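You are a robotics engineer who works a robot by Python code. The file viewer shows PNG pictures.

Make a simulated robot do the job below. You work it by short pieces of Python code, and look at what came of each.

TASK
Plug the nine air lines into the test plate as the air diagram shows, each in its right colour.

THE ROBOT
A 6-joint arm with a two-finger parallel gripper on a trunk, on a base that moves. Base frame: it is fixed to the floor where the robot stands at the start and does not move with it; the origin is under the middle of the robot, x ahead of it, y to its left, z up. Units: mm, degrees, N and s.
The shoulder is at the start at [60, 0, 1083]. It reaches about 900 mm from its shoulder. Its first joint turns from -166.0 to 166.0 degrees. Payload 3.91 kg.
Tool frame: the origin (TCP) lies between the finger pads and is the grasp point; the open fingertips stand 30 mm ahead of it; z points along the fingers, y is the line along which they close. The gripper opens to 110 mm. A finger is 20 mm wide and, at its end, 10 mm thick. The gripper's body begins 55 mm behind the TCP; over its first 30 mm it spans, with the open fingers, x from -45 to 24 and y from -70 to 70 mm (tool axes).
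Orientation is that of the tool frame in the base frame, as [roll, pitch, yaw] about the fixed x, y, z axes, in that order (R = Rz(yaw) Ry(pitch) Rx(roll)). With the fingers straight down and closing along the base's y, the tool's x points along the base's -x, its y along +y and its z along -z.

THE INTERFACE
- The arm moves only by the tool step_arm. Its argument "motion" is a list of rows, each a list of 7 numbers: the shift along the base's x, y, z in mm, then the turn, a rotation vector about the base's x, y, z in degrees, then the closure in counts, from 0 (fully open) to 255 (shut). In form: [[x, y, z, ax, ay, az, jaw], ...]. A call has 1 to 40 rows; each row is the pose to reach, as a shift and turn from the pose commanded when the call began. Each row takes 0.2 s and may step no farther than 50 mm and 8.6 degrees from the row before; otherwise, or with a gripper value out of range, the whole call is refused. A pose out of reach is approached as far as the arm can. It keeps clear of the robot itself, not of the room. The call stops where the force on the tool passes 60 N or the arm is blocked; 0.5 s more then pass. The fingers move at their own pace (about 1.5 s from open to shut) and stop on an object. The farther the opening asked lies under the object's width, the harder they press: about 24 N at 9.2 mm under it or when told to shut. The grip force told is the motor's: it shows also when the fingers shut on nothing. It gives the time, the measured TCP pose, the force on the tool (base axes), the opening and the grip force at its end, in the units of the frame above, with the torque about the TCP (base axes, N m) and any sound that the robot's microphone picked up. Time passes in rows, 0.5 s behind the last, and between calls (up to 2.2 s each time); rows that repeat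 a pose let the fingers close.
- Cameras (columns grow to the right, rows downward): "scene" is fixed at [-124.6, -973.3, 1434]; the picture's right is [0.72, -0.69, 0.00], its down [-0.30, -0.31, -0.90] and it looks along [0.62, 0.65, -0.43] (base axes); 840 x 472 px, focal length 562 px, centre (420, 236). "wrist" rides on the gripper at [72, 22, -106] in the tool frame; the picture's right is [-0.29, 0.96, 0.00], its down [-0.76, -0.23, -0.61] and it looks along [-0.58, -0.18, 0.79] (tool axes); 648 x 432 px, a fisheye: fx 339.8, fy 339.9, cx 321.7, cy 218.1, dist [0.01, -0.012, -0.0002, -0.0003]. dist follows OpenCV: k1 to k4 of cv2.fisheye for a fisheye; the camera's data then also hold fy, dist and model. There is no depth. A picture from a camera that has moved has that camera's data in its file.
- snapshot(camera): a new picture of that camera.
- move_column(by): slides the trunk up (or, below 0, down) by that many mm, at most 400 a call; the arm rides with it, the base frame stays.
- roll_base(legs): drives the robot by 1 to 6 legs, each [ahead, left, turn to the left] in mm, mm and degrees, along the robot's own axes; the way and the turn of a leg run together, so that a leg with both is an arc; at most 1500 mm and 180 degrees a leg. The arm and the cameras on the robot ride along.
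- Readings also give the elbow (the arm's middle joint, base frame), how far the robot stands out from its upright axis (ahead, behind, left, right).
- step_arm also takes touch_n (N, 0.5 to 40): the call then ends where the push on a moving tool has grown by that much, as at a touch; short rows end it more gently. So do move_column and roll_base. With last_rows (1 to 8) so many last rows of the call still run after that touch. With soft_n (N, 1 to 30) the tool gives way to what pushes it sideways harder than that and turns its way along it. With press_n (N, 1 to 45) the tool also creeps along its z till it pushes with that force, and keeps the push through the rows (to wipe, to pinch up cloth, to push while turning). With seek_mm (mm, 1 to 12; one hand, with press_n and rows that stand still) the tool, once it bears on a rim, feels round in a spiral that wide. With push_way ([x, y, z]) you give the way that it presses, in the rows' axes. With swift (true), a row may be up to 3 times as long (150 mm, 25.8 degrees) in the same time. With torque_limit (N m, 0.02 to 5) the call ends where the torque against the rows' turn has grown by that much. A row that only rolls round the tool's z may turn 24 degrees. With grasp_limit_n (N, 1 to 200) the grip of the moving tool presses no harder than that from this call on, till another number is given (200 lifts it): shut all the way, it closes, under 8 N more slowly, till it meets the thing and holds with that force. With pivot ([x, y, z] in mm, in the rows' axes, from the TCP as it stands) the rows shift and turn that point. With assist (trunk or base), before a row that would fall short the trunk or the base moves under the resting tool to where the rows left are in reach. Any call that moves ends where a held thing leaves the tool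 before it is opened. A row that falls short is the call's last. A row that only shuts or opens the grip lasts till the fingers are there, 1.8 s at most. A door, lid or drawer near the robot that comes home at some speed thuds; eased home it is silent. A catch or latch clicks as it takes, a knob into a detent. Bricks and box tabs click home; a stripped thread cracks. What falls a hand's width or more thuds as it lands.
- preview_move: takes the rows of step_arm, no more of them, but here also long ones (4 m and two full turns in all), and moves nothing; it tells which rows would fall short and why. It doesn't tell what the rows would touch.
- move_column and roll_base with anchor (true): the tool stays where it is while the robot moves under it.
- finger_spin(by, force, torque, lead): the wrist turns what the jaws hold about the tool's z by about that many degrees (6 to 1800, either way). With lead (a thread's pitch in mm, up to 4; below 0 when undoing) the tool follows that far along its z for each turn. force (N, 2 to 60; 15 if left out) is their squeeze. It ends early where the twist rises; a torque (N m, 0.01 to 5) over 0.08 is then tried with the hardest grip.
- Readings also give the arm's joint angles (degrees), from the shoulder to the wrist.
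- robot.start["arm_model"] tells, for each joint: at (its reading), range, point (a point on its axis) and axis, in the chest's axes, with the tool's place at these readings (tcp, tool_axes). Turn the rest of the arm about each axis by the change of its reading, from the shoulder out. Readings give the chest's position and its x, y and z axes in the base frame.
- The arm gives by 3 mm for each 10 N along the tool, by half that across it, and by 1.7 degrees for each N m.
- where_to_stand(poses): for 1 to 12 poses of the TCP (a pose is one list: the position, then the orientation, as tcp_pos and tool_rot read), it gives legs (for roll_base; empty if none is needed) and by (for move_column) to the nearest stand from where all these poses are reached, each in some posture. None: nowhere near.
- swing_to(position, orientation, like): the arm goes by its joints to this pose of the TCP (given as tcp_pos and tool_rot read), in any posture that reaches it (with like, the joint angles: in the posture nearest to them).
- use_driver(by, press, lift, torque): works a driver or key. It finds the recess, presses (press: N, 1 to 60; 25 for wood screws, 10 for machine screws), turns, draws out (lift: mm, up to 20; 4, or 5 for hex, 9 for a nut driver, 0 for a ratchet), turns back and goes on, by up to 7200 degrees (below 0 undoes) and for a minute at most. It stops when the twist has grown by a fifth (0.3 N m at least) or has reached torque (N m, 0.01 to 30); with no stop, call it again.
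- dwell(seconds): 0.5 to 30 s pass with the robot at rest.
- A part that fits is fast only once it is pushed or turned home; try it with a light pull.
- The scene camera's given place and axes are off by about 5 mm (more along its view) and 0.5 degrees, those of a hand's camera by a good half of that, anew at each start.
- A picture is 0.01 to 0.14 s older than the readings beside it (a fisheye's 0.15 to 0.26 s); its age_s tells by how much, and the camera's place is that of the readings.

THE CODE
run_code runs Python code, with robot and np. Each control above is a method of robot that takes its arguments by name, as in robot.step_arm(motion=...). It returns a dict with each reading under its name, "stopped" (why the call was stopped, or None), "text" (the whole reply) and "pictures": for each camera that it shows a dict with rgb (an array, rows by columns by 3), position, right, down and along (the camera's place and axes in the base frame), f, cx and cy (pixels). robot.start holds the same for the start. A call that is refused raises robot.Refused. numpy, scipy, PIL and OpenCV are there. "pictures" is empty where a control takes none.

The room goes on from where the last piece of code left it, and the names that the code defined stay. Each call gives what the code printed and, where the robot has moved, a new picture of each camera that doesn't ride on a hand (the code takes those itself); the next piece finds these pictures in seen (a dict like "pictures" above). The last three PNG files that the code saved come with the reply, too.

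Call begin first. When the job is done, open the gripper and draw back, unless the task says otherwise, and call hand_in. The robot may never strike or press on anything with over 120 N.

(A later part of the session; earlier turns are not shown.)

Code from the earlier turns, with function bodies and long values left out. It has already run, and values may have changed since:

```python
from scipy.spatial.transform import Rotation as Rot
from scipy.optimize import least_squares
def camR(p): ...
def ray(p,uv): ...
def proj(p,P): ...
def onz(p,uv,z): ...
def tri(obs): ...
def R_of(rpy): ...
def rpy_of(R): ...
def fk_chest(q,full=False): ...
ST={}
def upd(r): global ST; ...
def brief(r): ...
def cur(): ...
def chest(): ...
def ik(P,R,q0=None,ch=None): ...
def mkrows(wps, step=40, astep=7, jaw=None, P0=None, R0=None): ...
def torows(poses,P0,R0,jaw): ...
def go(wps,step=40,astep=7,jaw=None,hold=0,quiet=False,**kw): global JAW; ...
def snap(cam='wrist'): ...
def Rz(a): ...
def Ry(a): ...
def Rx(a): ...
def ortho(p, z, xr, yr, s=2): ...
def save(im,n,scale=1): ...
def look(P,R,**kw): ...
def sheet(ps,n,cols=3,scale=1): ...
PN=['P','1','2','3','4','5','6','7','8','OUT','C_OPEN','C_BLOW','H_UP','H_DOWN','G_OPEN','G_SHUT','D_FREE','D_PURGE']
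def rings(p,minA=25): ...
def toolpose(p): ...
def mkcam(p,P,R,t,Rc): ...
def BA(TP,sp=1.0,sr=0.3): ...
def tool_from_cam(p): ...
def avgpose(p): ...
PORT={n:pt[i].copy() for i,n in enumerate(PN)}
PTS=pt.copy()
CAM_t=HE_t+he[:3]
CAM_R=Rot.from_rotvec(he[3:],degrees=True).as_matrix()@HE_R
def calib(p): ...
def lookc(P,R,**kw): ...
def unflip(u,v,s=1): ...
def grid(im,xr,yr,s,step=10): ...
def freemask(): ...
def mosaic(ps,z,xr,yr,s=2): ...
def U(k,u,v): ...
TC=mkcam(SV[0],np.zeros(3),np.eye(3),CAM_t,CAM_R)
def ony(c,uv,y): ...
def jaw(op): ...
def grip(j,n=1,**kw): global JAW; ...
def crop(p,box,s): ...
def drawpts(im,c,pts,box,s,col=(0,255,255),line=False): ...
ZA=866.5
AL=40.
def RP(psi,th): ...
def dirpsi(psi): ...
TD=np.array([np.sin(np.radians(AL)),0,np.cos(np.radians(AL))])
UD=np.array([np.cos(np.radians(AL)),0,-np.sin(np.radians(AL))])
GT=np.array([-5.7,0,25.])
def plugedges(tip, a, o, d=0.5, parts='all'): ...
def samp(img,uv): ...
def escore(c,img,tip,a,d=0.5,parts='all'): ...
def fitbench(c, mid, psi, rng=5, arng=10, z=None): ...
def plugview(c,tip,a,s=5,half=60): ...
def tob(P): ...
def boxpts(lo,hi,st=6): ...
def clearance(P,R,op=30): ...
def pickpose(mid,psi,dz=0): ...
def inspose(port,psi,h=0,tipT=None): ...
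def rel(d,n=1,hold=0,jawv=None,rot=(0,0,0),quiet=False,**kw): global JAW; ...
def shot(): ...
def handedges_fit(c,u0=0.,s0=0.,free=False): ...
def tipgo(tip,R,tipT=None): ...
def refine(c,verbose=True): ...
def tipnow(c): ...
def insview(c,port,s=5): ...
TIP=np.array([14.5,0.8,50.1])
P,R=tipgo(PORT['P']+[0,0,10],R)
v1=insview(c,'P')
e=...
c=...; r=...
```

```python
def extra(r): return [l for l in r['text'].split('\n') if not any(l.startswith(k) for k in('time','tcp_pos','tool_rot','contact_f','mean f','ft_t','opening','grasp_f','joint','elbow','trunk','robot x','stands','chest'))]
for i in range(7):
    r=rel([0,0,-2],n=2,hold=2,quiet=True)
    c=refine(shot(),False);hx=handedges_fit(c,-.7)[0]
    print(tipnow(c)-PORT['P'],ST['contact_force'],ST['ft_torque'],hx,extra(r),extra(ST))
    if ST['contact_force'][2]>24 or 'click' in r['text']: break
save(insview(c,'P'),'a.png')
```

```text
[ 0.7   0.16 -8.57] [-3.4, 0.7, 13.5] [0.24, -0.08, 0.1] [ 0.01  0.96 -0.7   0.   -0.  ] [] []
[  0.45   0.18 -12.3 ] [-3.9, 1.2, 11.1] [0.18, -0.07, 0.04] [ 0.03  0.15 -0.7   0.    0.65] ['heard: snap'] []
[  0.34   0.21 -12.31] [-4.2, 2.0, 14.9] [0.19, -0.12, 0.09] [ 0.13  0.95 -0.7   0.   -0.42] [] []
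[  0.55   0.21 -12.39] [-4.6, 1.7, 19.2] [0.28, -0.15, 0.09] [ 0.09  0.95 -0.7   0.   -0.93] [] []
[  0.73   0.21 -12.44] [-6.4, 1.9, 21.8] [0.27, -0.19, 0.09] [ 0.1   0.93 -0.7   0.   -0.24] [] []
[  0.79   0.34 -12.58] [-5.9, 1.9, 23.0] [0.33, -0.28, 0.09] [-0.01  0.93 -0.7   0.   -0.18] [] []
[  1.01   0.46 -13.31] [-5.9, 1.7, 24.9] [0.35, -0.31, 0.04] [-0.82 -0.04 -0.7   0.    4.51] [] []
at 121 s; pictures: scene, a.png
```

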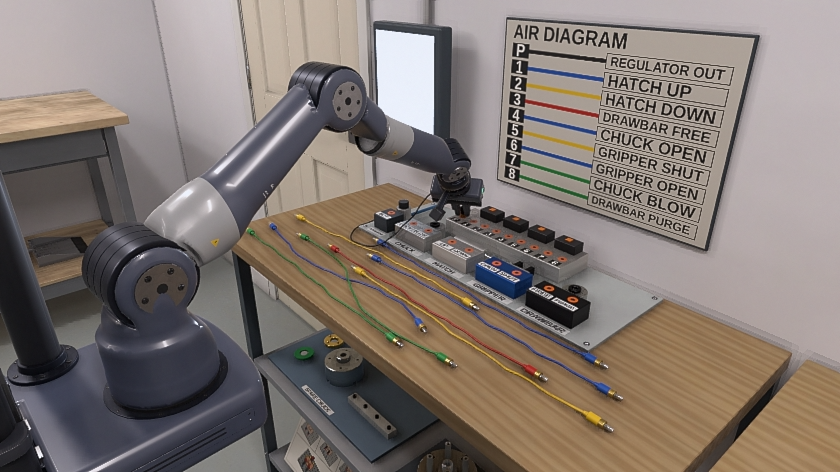

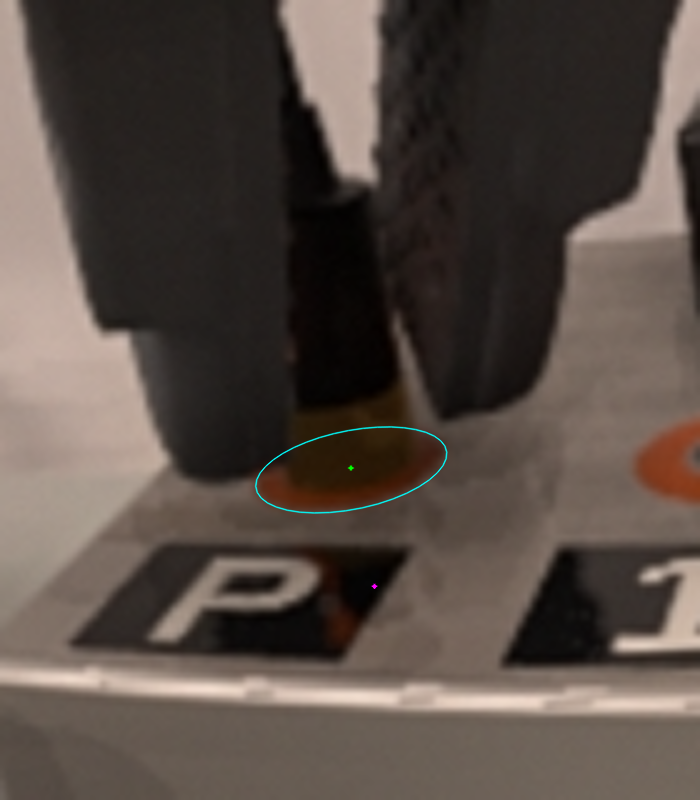

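```python
r=rel([0,0,12],n=4,hold=3)
for i in range(5):
    r=rel([0,0,1.5],n=1,hold=3,quiet=True);print(r['mean force'] if 'mean force' in r else r['contact_force'],extra(r))
    if r['contact_force'][2]<-4: break
c=refine(shot(),False);print(tipnow(c)-PORT['P'],ST['contact_force'])
f=ST['contact_force'][2]
rel([0,0,0.5*f],hold=2)
grip(jaw(26),2)
c=refine(shot(),False);v=insview(c,'P')
L=dirpsi(30)
rel(L*45+[0,0,15],n=6)
rel(L*50+[0,0,50],n=4,hold=2)
c=shot();save(v,'a.png');sheet([c],'b.png',1,1.5)
```

```text
t 122.8 tcp [786.9, -165.8, 938.3] [-179.9, 40.5, -149.7] F [-1.8, 2.2, 7.9] T [0.2, -0.16, 0.12] open 11.8 gf 23.8 q [-3.1, 65.3, 0.0, 49.2, 33.3, 32.6, -50.3]  
[-1.29, 2.34, 5.43] []
[-1.09, 2.34, 3.76] []
[-0.39, 2.72, 1.82] []
[-0.99, 1.09, -0.58] []
[-1.23, 0.49, -4.76] []
[  0.53   0.39 -13.01] [-1.3, -0.4, -6.8]
t 128.5 tcp [786.1, -165.2, 939.2] [-179.9, 39.7, -149.9] F [-3.1, 0.1, -2.0] T [0.01, 0.11, 0.05] open 11.8 gf 24.1 q [-3.2, 65.4, 0.0, 48.7, 31.7, 33.4, -48.6]  
t 129.7 tcp [787.3, -166.0, 938.1] [-179.9, 39.6, -149.8] F [0.2, -1.2, -0.6] T [-0.01, 0.01, 0.01] open 25.7 gf 0.1 q [-3.1, 65.4, 0.0, 48.7, 31.7, 33.4, -48.7]  
t 131.8 tcp [747.0, -187.2, 952.7] [-179.9, 39.7, -149.8] F [0.5, 0.1, 0.2] T [-0.02, 0.01, 0.0] open 25.7 gf 0.1 q [-1.2, 58.2, 0.0, 60.7, 37.6, 30.4, -56.6]  
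t 133.0 tcp [705.0, -212.5, 1002.1] [-179.9, 39.6, -149.9] F [-0.4, -0.2, 0.3] T [-0.02, -0.01, 0.0] open 25.7 gf 0.1 q [1.4, 47.9, 0.0, 70.9, 39.2, 31.9, -60.0]
at 134 s; pictures: scene, a.png, b.png
```

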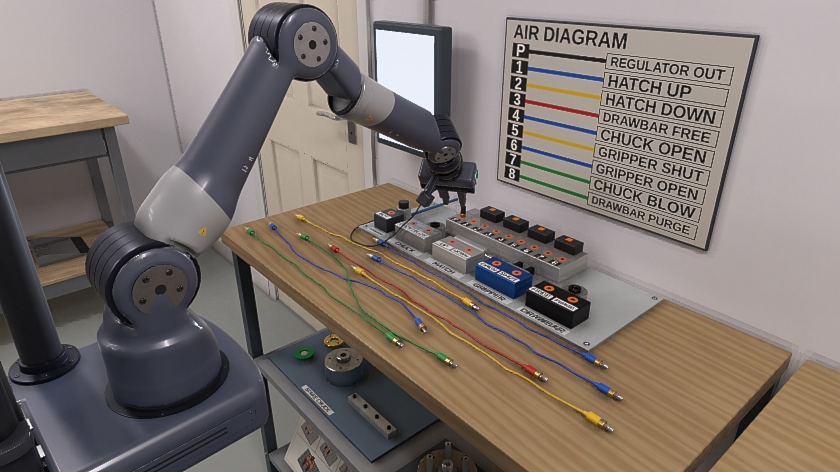

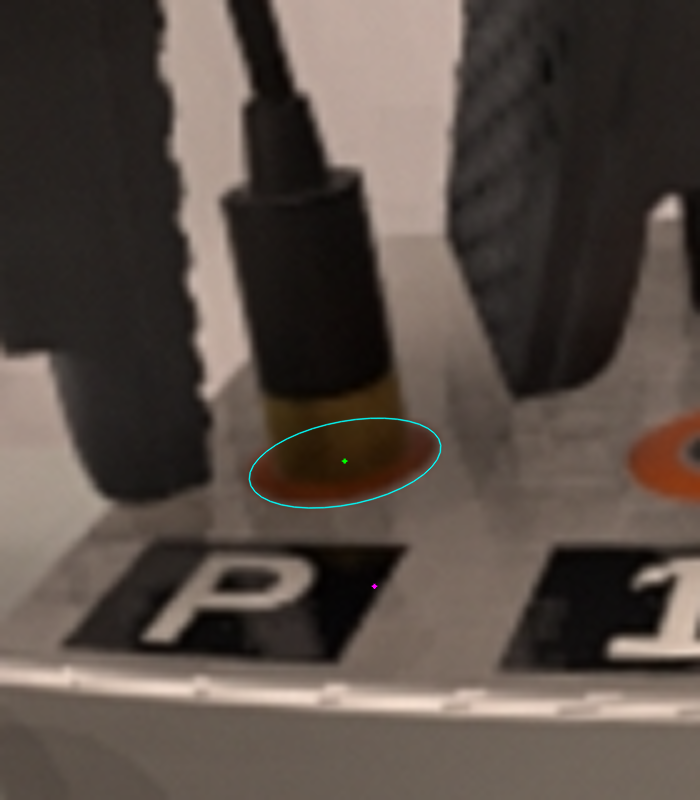

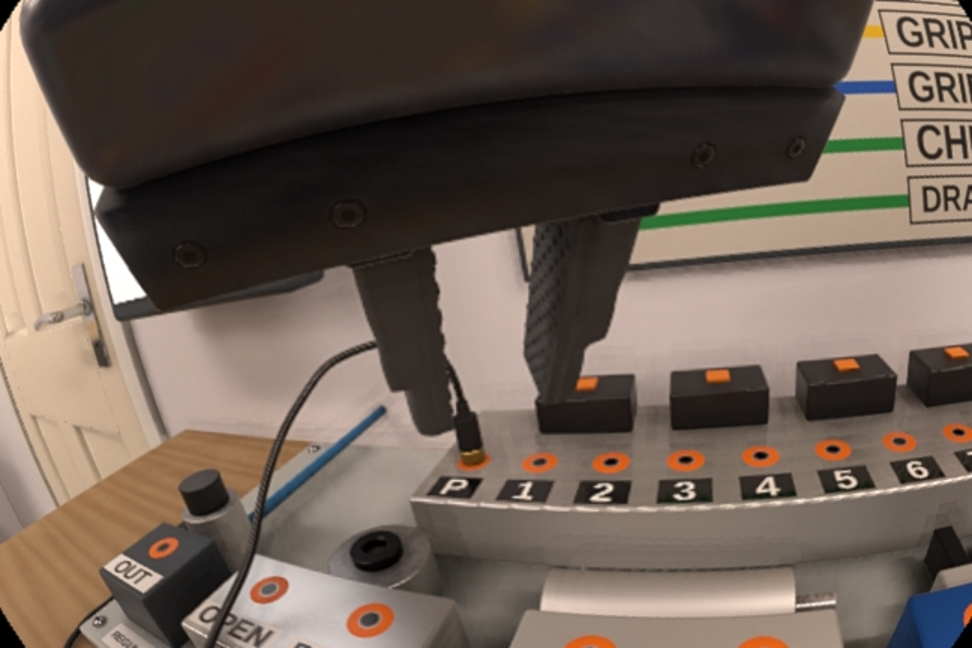

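```python
def scenecrop(n='s.png',box=(220,130,700,450),s=3.2):
    p=snap('scene');save(p['rgb'][box[1]:box[3],box[0]:box[2]],n,s);return p
go([([620,-200,1100],RP(15,-15))],jaw=0)
A1=lookc([640,-30,1080],RP(0,0))
A2=lookc([600,100,1030],RP(0,0))
sheet([A1,A2],'a.png',2,1.4)
xr,yr=(450,850),(-250,280)
save(grid(mosaic([A1,A2],ZA,xr,yr,2.5),xr,yr,2.5,20),'b.png')
```

```text
t 135.0 tcp [619.1, -199.6, 1101.4] [-179.9, 15.3, -165.0] F [0.3, 0.2, -0.7] T [-0.02, 0.03, -0.02] open 110.1 gf 0.1 q [-5.8, 35.2, 0.0, 66.5, 2.5, 63.2, -10.0]
at 140 s; pictures: scene, a.png, b.png
```

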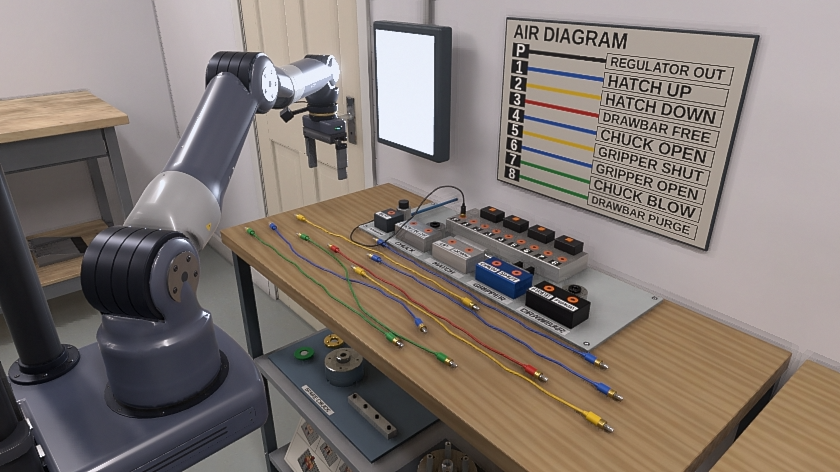

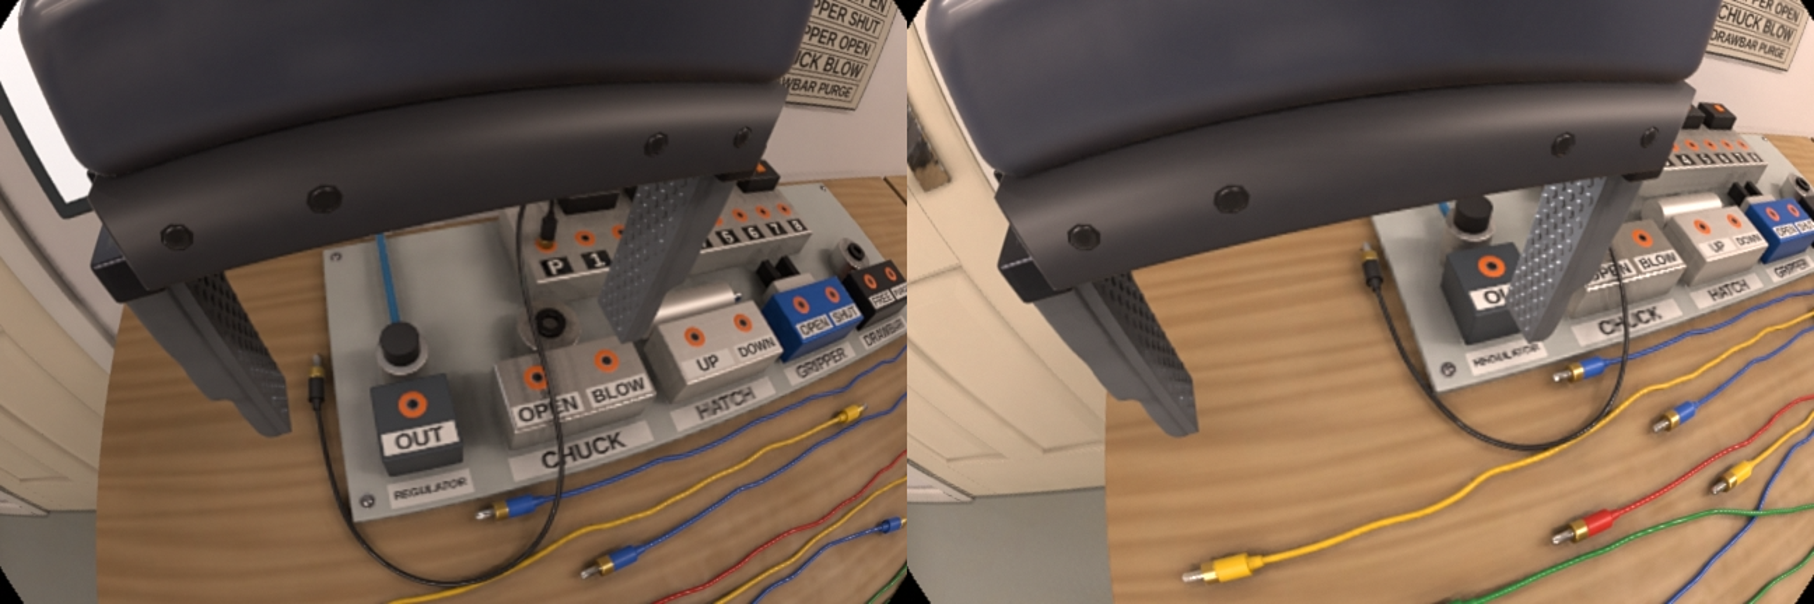

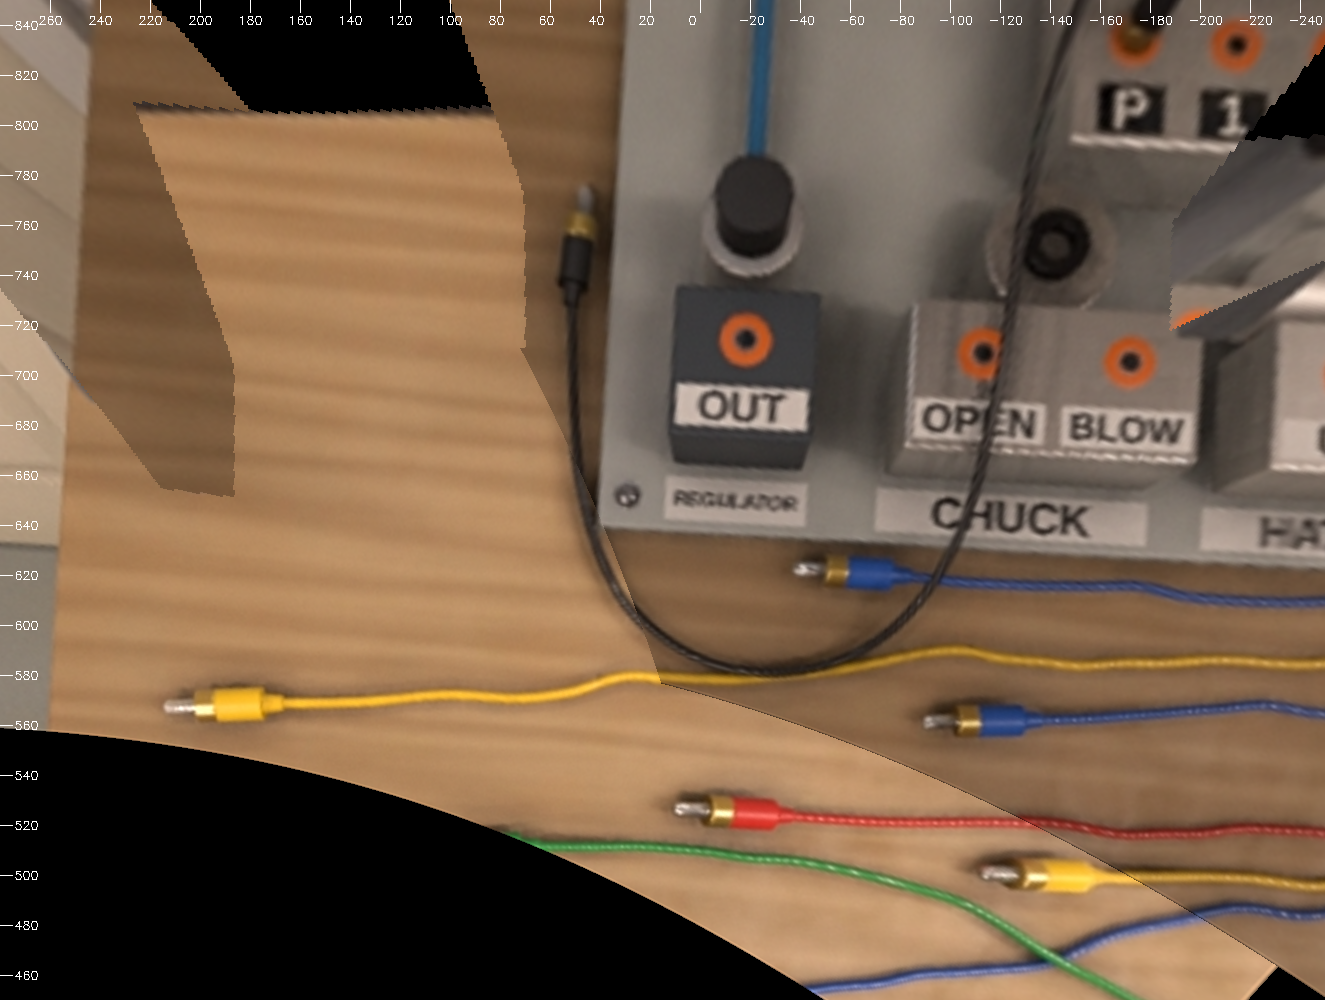

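```python
ZA=867.2
def setalpha(a):
    global AL,TD,UD,GT
    AL=float(a);s,c_=np.sin(np.radians(a)),np.cos(np.radians(a))
    TD=np.array([s,0,c_]);UD=np.array([c_,0,-s]);h=5.7;tau=np.radians(90-a)
    GT=np.array([-10,0,30.])+h*UD+TD*h*(1/np.tan(tau)-np.tan(tau))/2
setalpha(40);print(GT)
A3=shot()
x,s=fitbench(A1,(746,50),172);print(x,s);x,s=fitbench(A3,(746,50),172);print(x,s)
for a in(40,50,55,60,65):
    setalpha(a);P,R=pickpose(x,x[2]);print(a,clearance(P,R,21),ik(P,R,[-25,60,0,50,0,50,170]),ik(P,R,[-25,60,0,50,0,50,-170]))
    for psi in(-45,-20,20,45):
        P,R=inspose('OUT',psi,-13);print('   ',psi,clearance(P,R,21),ik(P,R))
```

```text
[-6.28  0.   25.57]
[743.62  49.92 171.02] 4.3058744866170615
[743.66  48.33 172.33] 4.466757057578181
40 [(3.4, 'body', 'front'), (13.6, 'fing', 'plate'), (14.2, 'fing', 'front')] (array([-33.38,  72.61,   0.  ,  48.48, 116.52, -34.21,  88.13]), np.float64(2.363032138143549e-13)) (array([-33.37,  72.6 ,   0.  ,  48.48, -63.47,  34.21, -91.89]), np.float64(1.2799894648015192e-12))
    -45 [(24.6, 'fing', 'front'), (31.7, 'fing', 'knob'), (37.1, 'fing', 'mocks')] (array([-33.94,  69.58,   0.  ,  40.05, -42.87,  68.01,  94.84]), np.float64(2.6574617506282126e-13))
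    -20 [(24.6, 'fing', 'front'), (40.8, 'fing', 'knob'), (45.7, 'fing', 'mocks')] (array([-31.31,  60.11,   0.  ,  59.79, -47.3 ,  43.05,  82.11]), np.float64(4.809817295565081e-13))
    20 [(24.6, 'fing', 'front'), (39.5, 'fing', 'knob'), (42.6, 'fing', 'mocks')] (array([-21.6 ,  54.16,   0.  ,  72.26,  -4.35,  13.56,   5.46]), np.float64(1.5831256879149144e-13))
    45 [(24.6, 'fing', 'front'), (30.8, 'fing', 'knob'), (32.5, 'fing', 'mocks')] (array([-14.77,  56.15,   0.  ,  68.1 ,  45.4 ,  27.06, -66.12]), np.float64(2.8049725023141165e-13))
50 [(7.7, 'body', 'front'), (14.2, 'fing', 'front'), (15.9, 'fing', 'mocks')] (array([-31.71,  73.16,   0.  ,  41.63, 140.01, -39.38,  65.12]), np.float64(2.7032754103355423e-13)) (array([ -31.69,   73.15,    0.  ,   41.65,  -39.99,   39.37, -114.89]), np.float64(4.2082343707133105e-13))
    -45 [(21.1, 'fing', 'front'), (33.0, 'fing', 'knob'), (34.9, 'fing', 'mocks')] (array([-36.4 ,  71.27,   0.  ,  41.83, -54.23,  69.01, 103.2 ]), np.float64(3.203936711090893e-13))
    -20 [(21.1, 'fing', 'front'), (42.8, 'fing', 'knob'), (44.8, 'fing', 'mocks')] (array([-33.52,  60.75,   0.  ,  64.48, -67.  ,  42.  , 101.27]), np.float64(7.313621021132597e-13))
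    20 [(21.1, 'fing', 'front'), (40.9, 'fing', 'mocks'), (41.5, 'fing', 'knob')] (array([-21.69,  54.21,   0.  ,  78.93,  21.96,  -3.45, -20.82]), np.float64(3.2747274590684466e-13))
    45 [(21.1, 'fing', 'front'), (29.7, 'fing', 'mocks'), (32.1, 'fing', 'knob')] (array([ -13.24,   56.39,    0.  ,   74.08,   80.84,   24.12, -101.66]), np.float64(5.225728076584388e-13))
55 [(10.9, 'body', 'front'), (14.2, 'fing', 'front'), (15.8, 'fing', 'mocks')] (array([-23.03,  67.18,   0.  ,  60.36,  30.03,   6.44, 172.  ]), np.float64(93.09645726961188)) (array([ -30.81,   74.23,    0.  ,   37.06,  -30.77,   44.23, -123.83]), np.float64(2.739950361125735e-13))
    -45 [(19.3, 'fing', 'front'), (33.6, 'fing', 'knob'), (33.6, 'fing', 'mocks')] (array([-37.46,  72.51,   0.  ,  42.24, -59.66,  70.23, 107.03]), np.float64(1.4681190074623502e-13))
    -20 [(19.3, 'fing', 'front'), (43.6, 'cam', 'bench'), (43.6, 'fing', 'knob')] (array([-34.51,  61.6 ,   0.  ,  66.16, -76.41,  43.33, 110.43]), np.float64(2.691574631655917e-13))
    20 [(19.3, 'fing', 'front'), (39.8, 'fing', 'mocks'), (42.2, 'fing', 'knob')] (array([-21.73,  54.91,   0.  ,  81.48,   7.08, -11.53,  -5.93]), np.float64(2.1490461677064e-12))
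    45 [(19.3, 'fing', 'front'), (28.2, 'fing', 'mocks'), (32.5, 'fing', 'knob')] (array([ -12.55,   57.14,    0.  ,   76.32,   97.81,   26.35, -118.72]), np.float64(3.741640404416928e-13))
60 [(14.2, 'fing', 'front'), (14.5, 'body', 'front'), (15.7, 'fing', 'mocks')] (array([-21.94,  67.45,   0.  ,  57.56,  29.03,  13.76, 172.  ]), np.float64(97.42067279399625)) (array([ -29.91,   75.94,    0.  ,   31.51,  -23.34,   50.31, -130.91]), np.float64(2.585435044830487e-13))
    -45 [(17.8, 'fing', 'front'), (30.6, 'cam', 'bench'), (32.3, 'fing', 'mocks')] (array([-38.39,  73.97,   0.  ,  42.33, -64.87,  71.86, 110.52]), np.float64(3.568536926438077e-13))
    -20 [(17.8, 'fing', 'front'), (30.6, 'cam', 'bench'), (43.0, 'fing', 'mocks')] (array([-35.38,  62.78,   0.  ,  67.4 , -84.9 ,  45.69, 118.63]), np.float64(1.364472782104121e-13))
    20 [(17.8, 'fing', 'front'), (30.6, 'cam', 'bench'), (38.7, 'fing', 'mocks')] (array([-21.77,  56.02,   0.  ,  83.5 ,   4.55, -19.64,  -3.39]), np.float64(7.488490239698733e-12))
    45 [(17.8, 'fing', 'front'), (26.9, 'fing', 'mocks'), (30.6, 'cam', 'bench')] (array([ -11.93,   58.26,    0.  ,   78.06,  110.92,   30.41, -131.92]), np.float64(1.775310635858295e-13))
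65 [(14.2, 'fing', 'front'), (15.6, 'fing', 'mocks'), (19.8, 'body', 'front')] (array([-20.94,  68.05,   0.  ,  54.35,  28.03,  21.11, 172.  ]), np.float64(101.82377569288064)) (array([ -29.02,   78.42,    0.  ,   24.72,  -17.41,   57.51, -136.41]), np.float64(4.152608289980928e-13))
    -45 [(16.5, 'fing', 'front'), (18.1, 'cam', 'bench'), (31.1, 'fing', 'mocks')] (array([-39.18,  75.63,   0.  ,  42.11, -69.86,  73.83, 113.63]), np.float64(6.402618332106501e-13))
    -20 [(16.5, 'fing', 'front'), (18.1, 'cam', 'bench'), (41.9, 'fing', 'mocks')] (array([-36.14,  64.23,   0.  ,  68.22, -92.27,  48.87, 125.65]), np.float64(3.055982692913216e-13))
    20 [(16.5, 'fing', 'front'), (18.1, 'cam', 'bench'), (33.8, 'body', 'front')] (array([-21.8 ,  57.49,   0.  ,  84.98,   3.52, -27.58,  -2.35]), np.float64(2.812370544819795e-13))
    45 [(16.5, 'fing', 'front'), (18.1, 'cam', 'bench'), (22.9, 'upper', 'front')] (array([ -11.38,   59.71,    0.  ,   79.31,  120.33,   35.56, -141.39]), np.float64(1.093655521533823e-13))
at 140 s; pictures: scene
```

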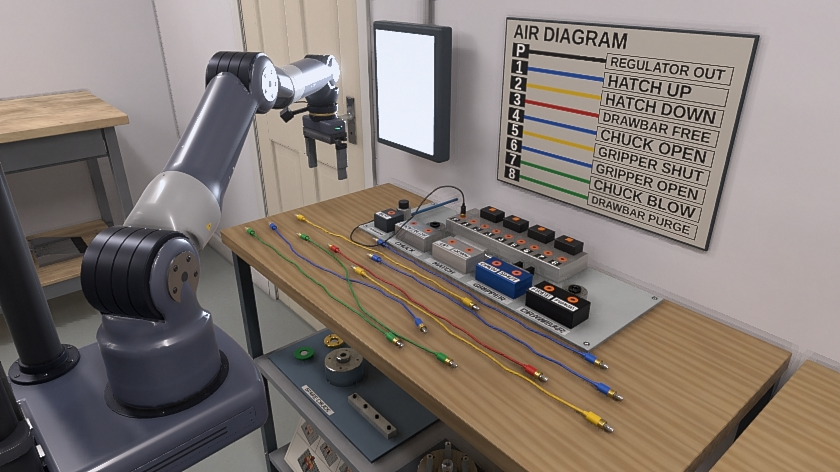

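```python
setalpha(40)
def gpoint(th,h=5.7):
    # tool point that lies on the plug's axis, mid-chord, for signed tilt th
    if abs(th)<8: return np.array([0,0,30-h])
    a=np.radians(90-abs(th));s,c_=np.sin(a),np.cos(a);tau=np.radians(abs(th))
    td=np.array([s,0,c_]);ud=np.array([c_,0,-s])
    g=np.array([-10,0,30.])+h*ud+td*(min(h/np.tan(tau),20*np.cos(tau))-h*np.tan(tau))/2
    return g*[np.sign(th),1,1]
def gpose(xy,psi,th,dz=0):
    R=RP(psi,th);return np.array([xy[0],xy[1],ZA+0.7+dz])-R@gpoint(th),R
P,R=gpose(x,x[2]-180,-30);print(clearance(P,R,20),ik(P,R))
P2,R2=gpose((640,165),x[2]-180+125,-30);print(ik(P2,R2))
P,R=gpose(x,x[2]-180,-30,45)
go([([680,50,1020],R)],jaw=jaw(30))
c=lookc(P,R);c=refine(c)
x2,s=fitbench(c,x,x[2]);print(x2,s)
def benchview(c,x,**k): return plugview(c,np.r_[x[:2],ZA]+30*dirpsi(x[2]),dirpsi(x[2]),**k)
save(benchview(c,x2),'a.png');sheet([c],'b.png',1,1.5)
```

```text
[(14.8, 'fing', 'front'), (16.0, 'fing', 'mocks'), (19.9, 'fing', 'plate')] (array([-29.82,  76.25,   0.  ,  30.73, -23.15,  50.71,  48.74]), np.float64(6.490620702267278e-13))
(array([-27.61,  89.95,   0.  ,   2.  ,  30.04,  86.27, -90.78]), np.float64(8.96004008794199))
t 141.8 tcp [679.6, 49.6, 1020.0] [-179.6, 30.0, 172.6] F [0.4, 0.4, -0.3] T [0.02, -0.03, -0.01] open 30.0 gf 0.0 q [-32.4, 57.6, 0.0, 45.1, -23.1, 55.7, 49.4]  
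rings ['C_OPEN', 'OUT'] dpose [ 0.2   0.17  0.21  0.03 -0.   -0.05] res 0.11
[744.75  49.83 171.12] 5.086339051396048
at 144 s; pictures: scene, a.png, b.png
```

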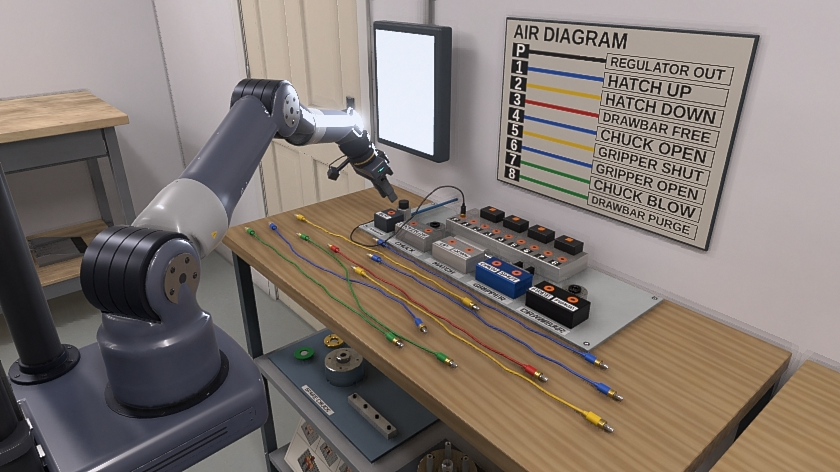

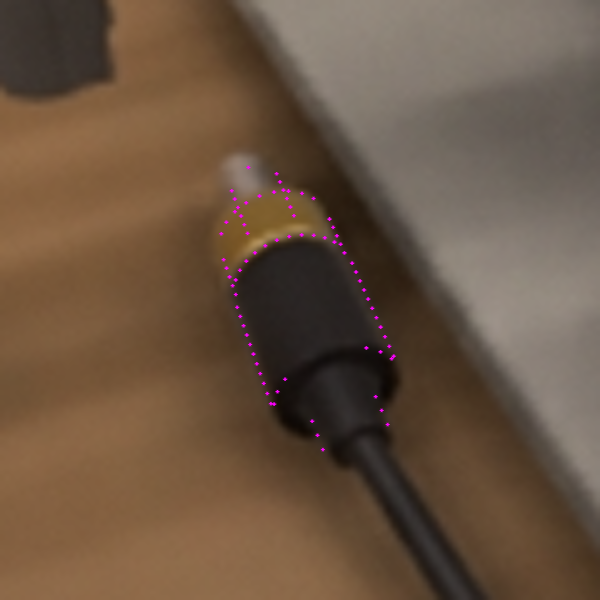

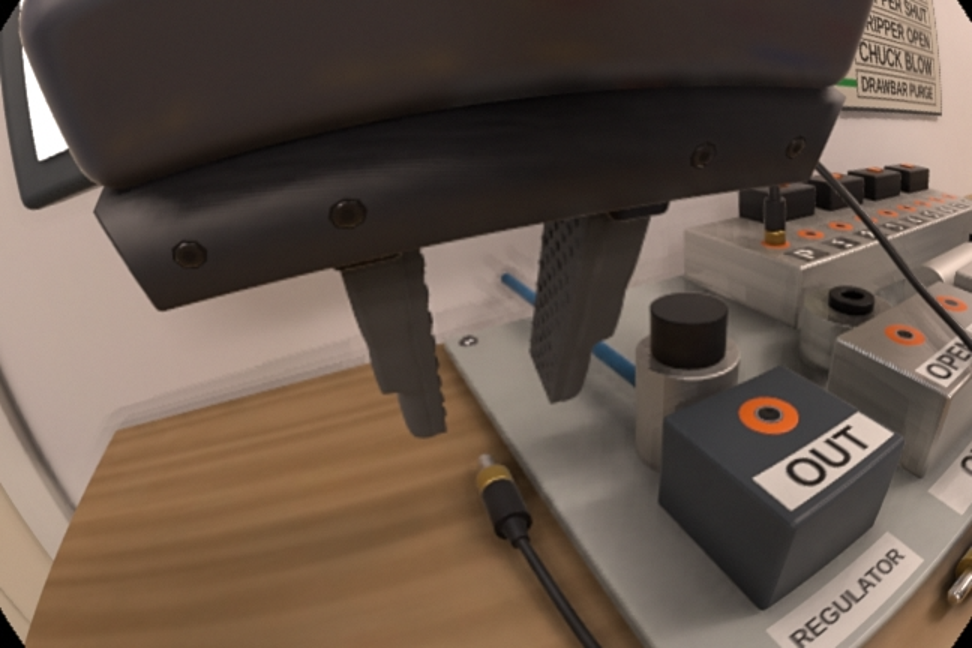

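```python
P,R=gpose(x2,174-180,-30,9)
go([(P,R)],step=12,jaw=jaw(20),hold=3)
c=refine(shot());x3,s=fitbench(c,x2,174,rng=1.5,arng=0);g=c['P']+c['R']@(gpoint(-30)+[0,.8,0]);print(x3,s,g)
rel([x3[0]-g[0],x3[1]-g[1],0],hold=1)
r=rel([0,0,-12],n=20,touch_n=3)
c=shot();print(c['P']+c['R']@gpoint(-30));v1=crop(c,(230,160,430,360),4)
rel([0,0,.6]);grip(255,2);rel([0,0,20],n=4,hold=1)
c=shot();save(np.hstack([v1,crop(c,(230,160,430,360),4)]),'a.png')
```

```text
t 144.8 tcp [735.6, 52.1, 902.3] [-179.9, 30.0, 173.8] F [-0.4, 0.1, 0.2] T [0.02, 0.01, 0.02] open 19.6 gf 0.0 q [-29.8, 75.5, 0.0, 30.6, -22.6, 51.1, 47.0]  
rings ['OUT'] dpose [-0.01  0.08 -0.18  0.   -0.   -0.  ] res 0.01
[745.1   49.48 172.5 ] 4.503715132907249 [744.92  51.91 876.79]
t 145.8 tcp [735.5, 49.8, 902.5] [-179.9, 30.0, 173.8] F [-0.3, 0.7, 0.9] T [0.01, 0.03, -0.02] open 19.6 gf 0.0 q [-29.7, 75.1, 0.0, 31.3, -22.6, 50.8, 46.9]  
t 148.7 tcp [735.8, 49.6, 897.1] [-179.8, 30.0, 173.8] F [-0.6, -0.3, 0.9] T [-0.02, -0.01, -0.03] open 20.1 gf 0.6 q [-29.7, 75.7, 0.0, 30.8, -22.7, 50.7, 47.0] STOP stopped in row 12: the force on the tool changed by as much as was asked; the commanded pose now lies on the row's line, as far along as the tool got
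[745.27  48.96 872.38]
t 149.7 tcp [735.7, 50.9, 899.1] [-179.8, 30.0, 173.8] F [-0.2, 0.1, 0.2] T [-0.03, 0.03, -0.05] open 19.9 gf 0.1 q [-29.7, 75.7, 0.0, 30.8, -22.6, 50.8, 47.0]  
t 151.0 tcp [734.6, 49.5, 901.8] [-179.8, 30.1, 173.8] F [0.2, 0.3, 1.6] T [-0.04, -0.04, -0.04] open 0.1 gf 19.0 q [-29.8, 75.2, 0.0, 31.0, -22.7, 50.9, 47.0] STOP stopped in row 2: the held thing left the tool; the commanded pose is now the measured one
t 152.2 tcp [735.4, 50.3, 922.7] [-179.8, 30.1, 173.8] F [-0.6, 0.2, 0.4] T [-0.02, -0.02, 0.02] open 0.1 gf 19.1 q [-29.8, 73.5, 0.0, 30.9, -22.2, 52.6, 46.1]
at 153 s; pictures: scene, a.png
```

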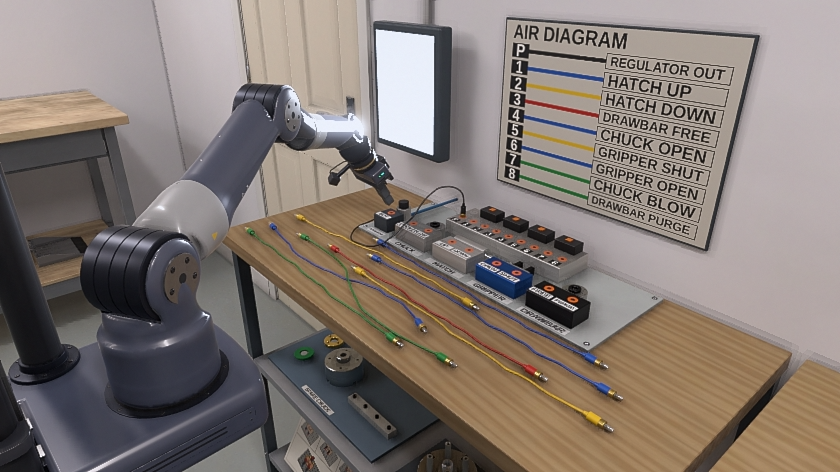

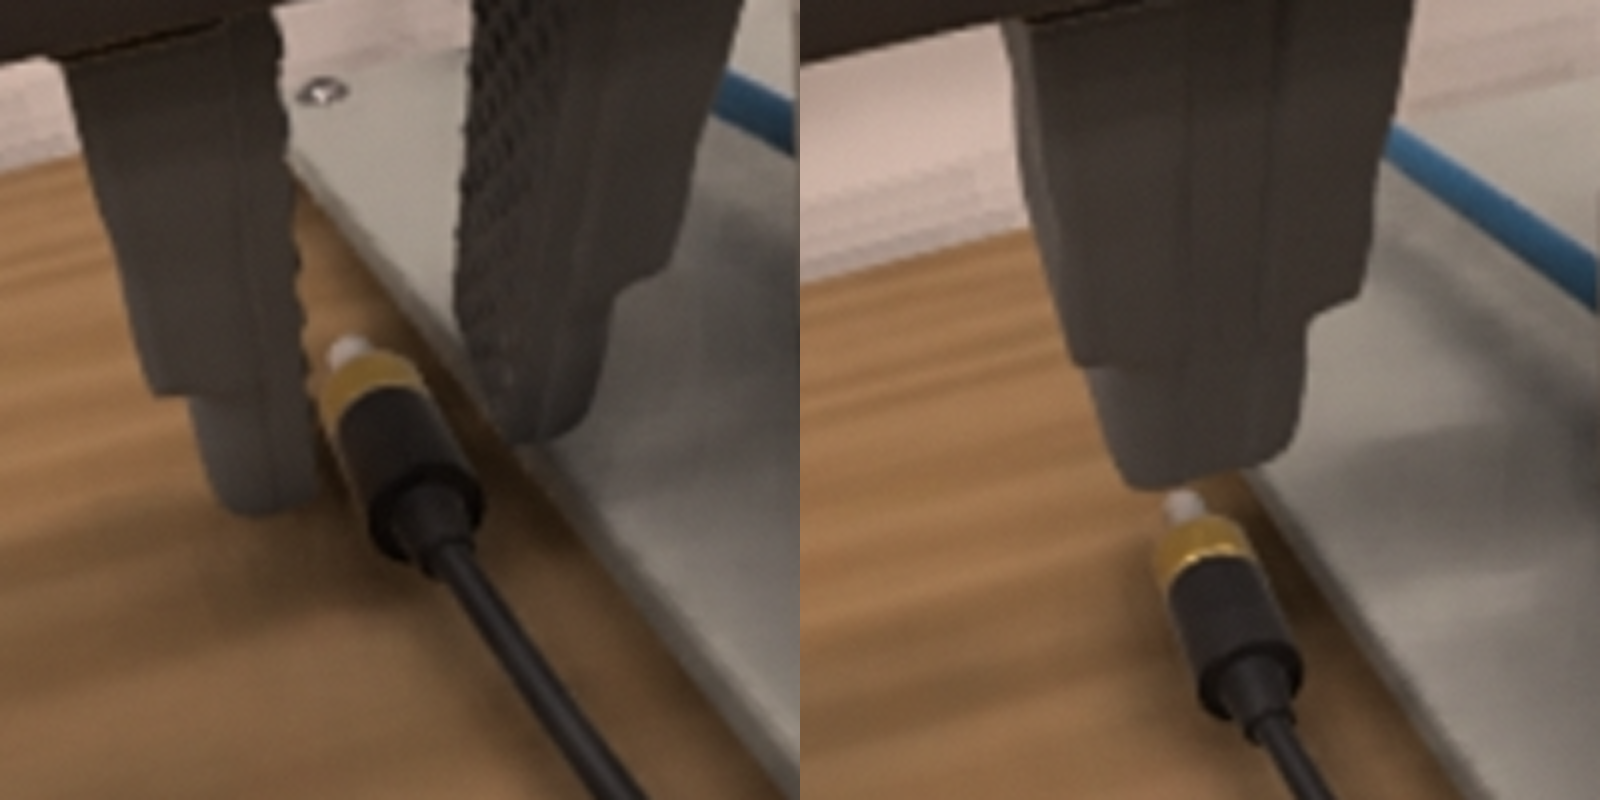

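```python
grip(jaw(24),2)
c=refine(shot());x3,s=fitbench(c,x3,174,rng=3,arng=5);g=c['P']+c['R']@(gpoint(-30)+[0,.8,0]);print(x3,s,g)
rel([x3[0]-g[0],x3[1]-g[1]+1,877-g[2]],n=3,hold=1)
r=rel([0,0,-10],n=16,touch_n=3)
rel([0,0,.7]);rel([1,12,0],n=8,hold=1)
c=shot();print(c['P']+c['R']@gpoint(-30));v1=crop(c,(230,160,430,360),4)
r=rel([0,0,-10],n=16,touch_n=3)
c=shot();print(c['P']+c['R']@gpoint(-30))
save(np.hstack([v1,crop(c,(230,160,430,360),4)]),'a.png')
```

```text
t 153.7 tcp [735.3, 50.1, 923.0] [-179.8, 30.1, 173.9] F [0.1, 0.4, 0.1] T [-0.01, -0.03, 0.02] open 23.7 gf 0.0 q [-29.8, 73.5, 0.0, 30.9, -22.2, 52.6, 46.1]  
rings ['OUT'] dpose [ 0.67  0.01  0.64 -0.01  0.    0.01] res 0.03
[744.62  49.39 171.31] 4.916566581865016 [745.34  49.48 898.01]
t 155.2 tcp [735.4, 51.4, 902.4] [-179.6, 30.2, 173.8] F [-0.5, 0.0, 1.7] T [-0.01, 0.03, -0.01] open 23.7 gf 0.1 q [-29.9, 75.3, 0.0, 31.0, -22.8, 50.9, 47.1]  
t 157.6 tcp [734.5, 49.8, 898.5] [-179.7, 30.2, 173.7] F [1.0, 1.2, 1.3] T [-0.01, -0.03, 0.04] open 23.8 gf 0.0 q [-29.8, 75.5, 0.0, 31.2, -22.9, 50.5, 47.3] STOP stopped in row 9: the force on the tool changed by as much as was asked; the commanded pose now lies on the row's line, as far along as the tool got
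t 158.0 tcp [734.7, 49.7, 899.0] [-179.6, 30.1, 173.8] F [0.7, 0.7, -0.4] T [0.01, 0.0, 0.0] open 24.2 gf 0.0 q [-29.8, 75.5, 0.0, 31.1, -22.8, 50.7, 47.2]  
t 160.1 tcp [736.5, 63.8, 898.7] [-179.6, 30.1, 173.8] F [0.4, -0.2, -0.1] T [0.0, 0.0, 0.0] open 24.2 gf 0.1 q [-30.7, 77.1, 0.0, 27.7, -22.7, 52.6, 47.3]  
[745.96  61.53 874.1 ]
t 164.5 tcp [736.1, 62.9, 891.5] [-179.7, 30.2, 173.7] F [0.3, 0.2, 2.1] T [0.0, -0.04, 0.01] open 24.0 gf 0.5 q [-30.7, 77.9, 0.0, 27.6, -22.9, 51.9, 47.7] STOP stopped in row 16: the force on the tool changed by as much as was asked; the commanded pose now lies on the row's line, as far along as the tool got
[745.51  62.09 865.94]
at 165 s; pictures: scene, a.png
```

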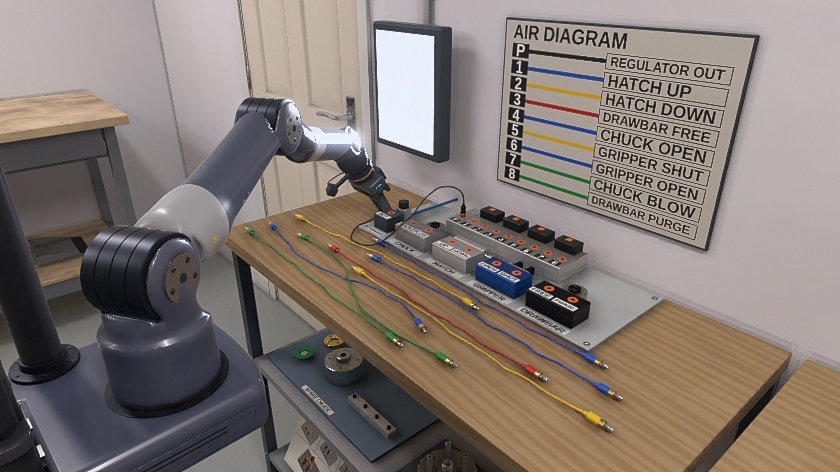

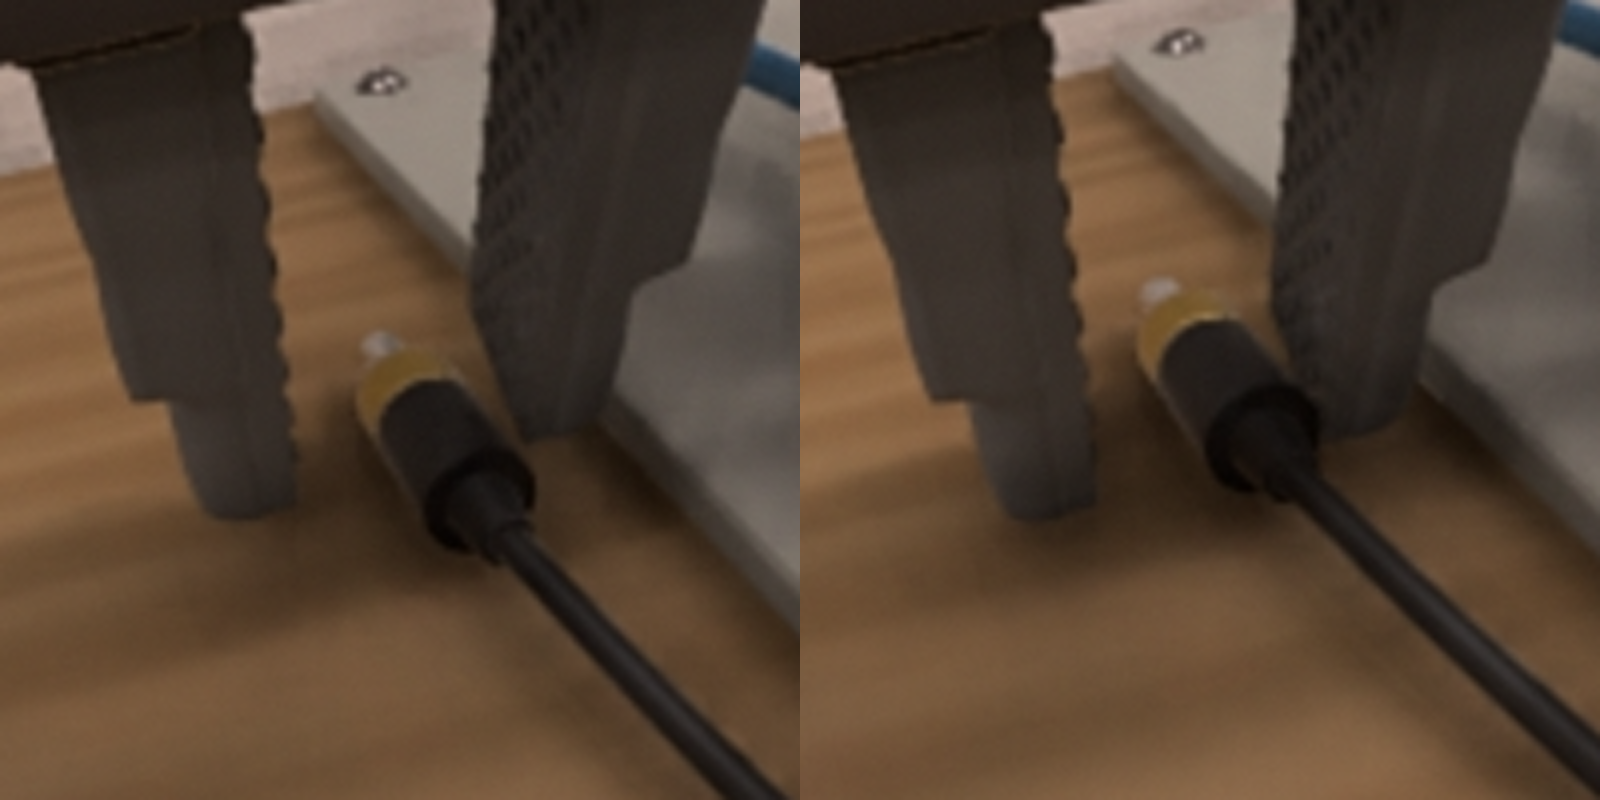

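```python
rel([0,0,.9],hold=1);grip(255,2)
c=refine(shot())
x4,s=fitbench(c,(745,62),174,rng=3,arng=0,z=866.7);print(x4,s)
tipw=np.r_[x4[:2],866.7]+30*dirpsi(x4[2])
TIPB=c['R'].T@(tipw-c['P']);AXB=c['R'].T@dirpsi(x4[2]);print(TIPB,AXB,gpoint(-30))
v1=plugview(c,tipw,dirpsi(x4[2]))
rel([0,0,25],n=4,hold=2);c2=shot()
save(np.hstack([v1,plugview(dict(TC,rgb=c2['rgb']),TIPB,AXB)]),'a.png')
for psi in(110,135,150,165):
    R=RP(psi,60);P=PORT['OUT']+[0,0,-12]-R@TIPB;print(psi,clearance(P,R,21),ik(P,R,[-35,70,0,45,-65,70,-70]))
```

```text
t 165.5 tcp [734.4, 63.7, 891.8] [-179.7, 30.2, 173.7] F [0.1, 0.2, 0.6] T [0.0, -0.01, -0.03] open 24.0 gf 0.1 q [-30.7, 77.9, 0.0, 27.5, -22.8, 52.1, 47.6]  
t 166.5 tcp [734.6, 64.0, 891.5] [-179.6, 30.1, 173.9] F [1.1, -0.2, 0.1] T [0.0, 0.03, 0.02] open 11.9 gf 24.2 q [-30.7, 78.0, 0.0, 27.2, -22.8, 52.4, 47.5]  
rings ['OUT'] dpose [ 0.86  0.35  0.   -0.    0.    0.01] res 0.03
[745.92  62.33 170.18] 3.8596433708167064
[-22.04  -2.06  41.59] [-0.86 -0.06  0.5 ] [ 4.3   0.   26.71]
t 168.3 tcp [735.7, 65.6, 917.7] [-179.6, 30.1, 173.9] F [-0.5, 0.2, -0.2] T [-0.02, 0.01, -0.01] open 11.9 gf 23.8 q [-30.7, 76.0, 0.0, 26.8, -22.1, 54.6, 46.4]  
110 [(17.0, 'fing', 'front'), (21.8, 'fing', 'knob'), (23.5, 'fing', 'mocks')] (array([-37.83,  92.72,   0.  ,   2.  , -57.8 , 100.37, -76.66]), np.float64(12.178301649113203))
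135 [(17.0, 'fing', 'front'), (31.9, 'fing', 'mocks'), (33.5, 'fing', 'knob')] (array([-38.35,  73.66,   0.  ,  43.14, -65.05,  71.61, -69.01]), np.float64(2.962596881340574e-13))
150 [(17.0, 'fing', 'front'), (38.2, 'fing', 'mocks'), (39.7, 'fing', 'knob')] (array([-37.  ,  66.32,   0.  ,  59.48, -75.47,  55.46, -64.91]), np.float64(2.146020449434161e-12))
165 [(17.0, 'fing', 'front'), (44.6, 'fing', 'mocks'), (45.5, 'fing', 'knob')] (array([-34.06,  61.14,   0.  ,  71.37, -91.41,  40.88, -58.19]), np.float64(4.4544493860849537e-13))
at 169 s; pictures: scene, a.png
```

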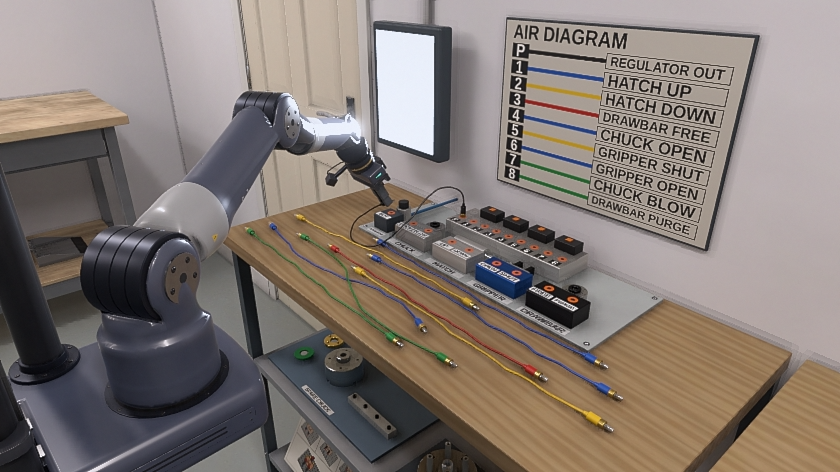

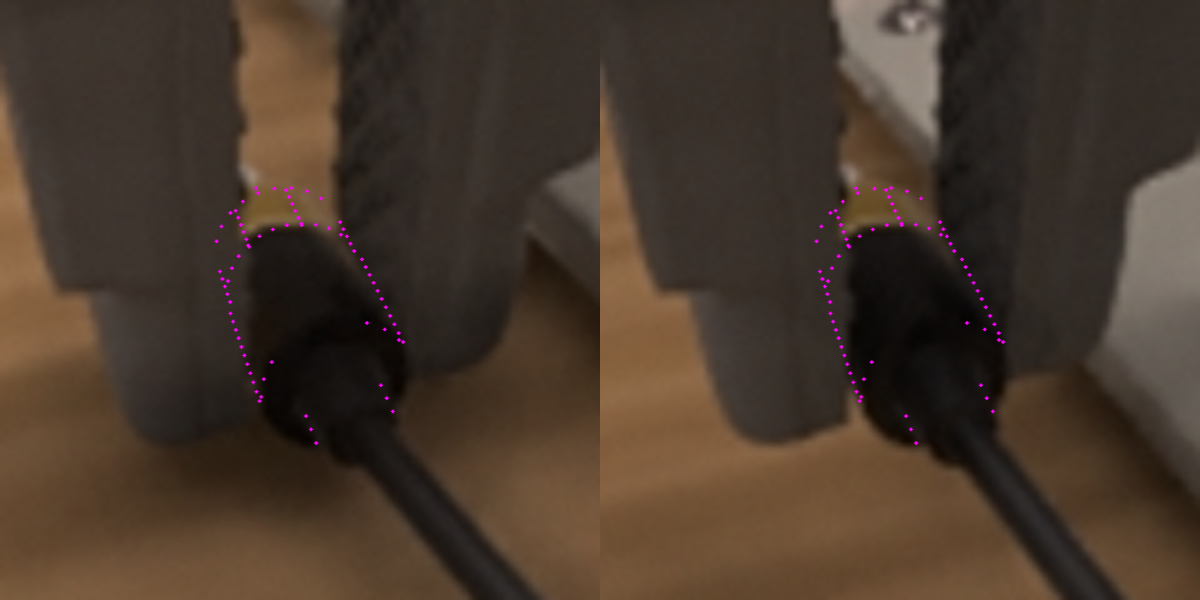

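```python
TIP=np.array([-22.0,0.8,41.6]);AX=np.array([-.866,0,.5])
def chk(w,op=12,verbose=True):
    q=None;worst=(1e9,);emax=0;qs=[]
    for P,R in mkrows(w,30,6):
        q,e=ik(P,R,q);emax=max(emax,e);qs.append(q);worst=min(worst,clearance(P,R,op)[0])
    qs=np.array([ST['joint angles']]+qs)
    if verbose: print('ik err',round(emax,1),'max dq',np.abs(np.diff(qs,axis=0)).max().round(0),'q end',qs[-1].round(0),'clear',worst)
    return emax<1 and worst[0]>5
w=[([690,70,990],RP(-6,-30)),([600,60,1020],RP(70,0)),tipgo([660,100,1000],RP(145,55)),tipgo([755,90,990],RP(165,60))]
if chk(w):
    go(w,step=25,astep=5,hold=2);c=shot();sheet([c],'a.png',1,1.3);scenecrop(box=(280,110,560,290),s=4)
```

```text
ik err 0.0 max dq 7.0 q end [-39.  68.   0.  37. -63.  52. -95.] clear (45.0, 'fing', 'front')
t 179.0 tcp [732.0, 95.1, 1029.3] [179.7, -60.3, -14.3] F [-0.3, -0.1, -0.4] T [0.04, 0.02, 0.01] open 11.9 gf 23.5 q [-39.1, 67.8, 0.0, 37.3, -63.8, 51.3, -94.3]
at 180 s; pictures: scene, a.png, s.png
```

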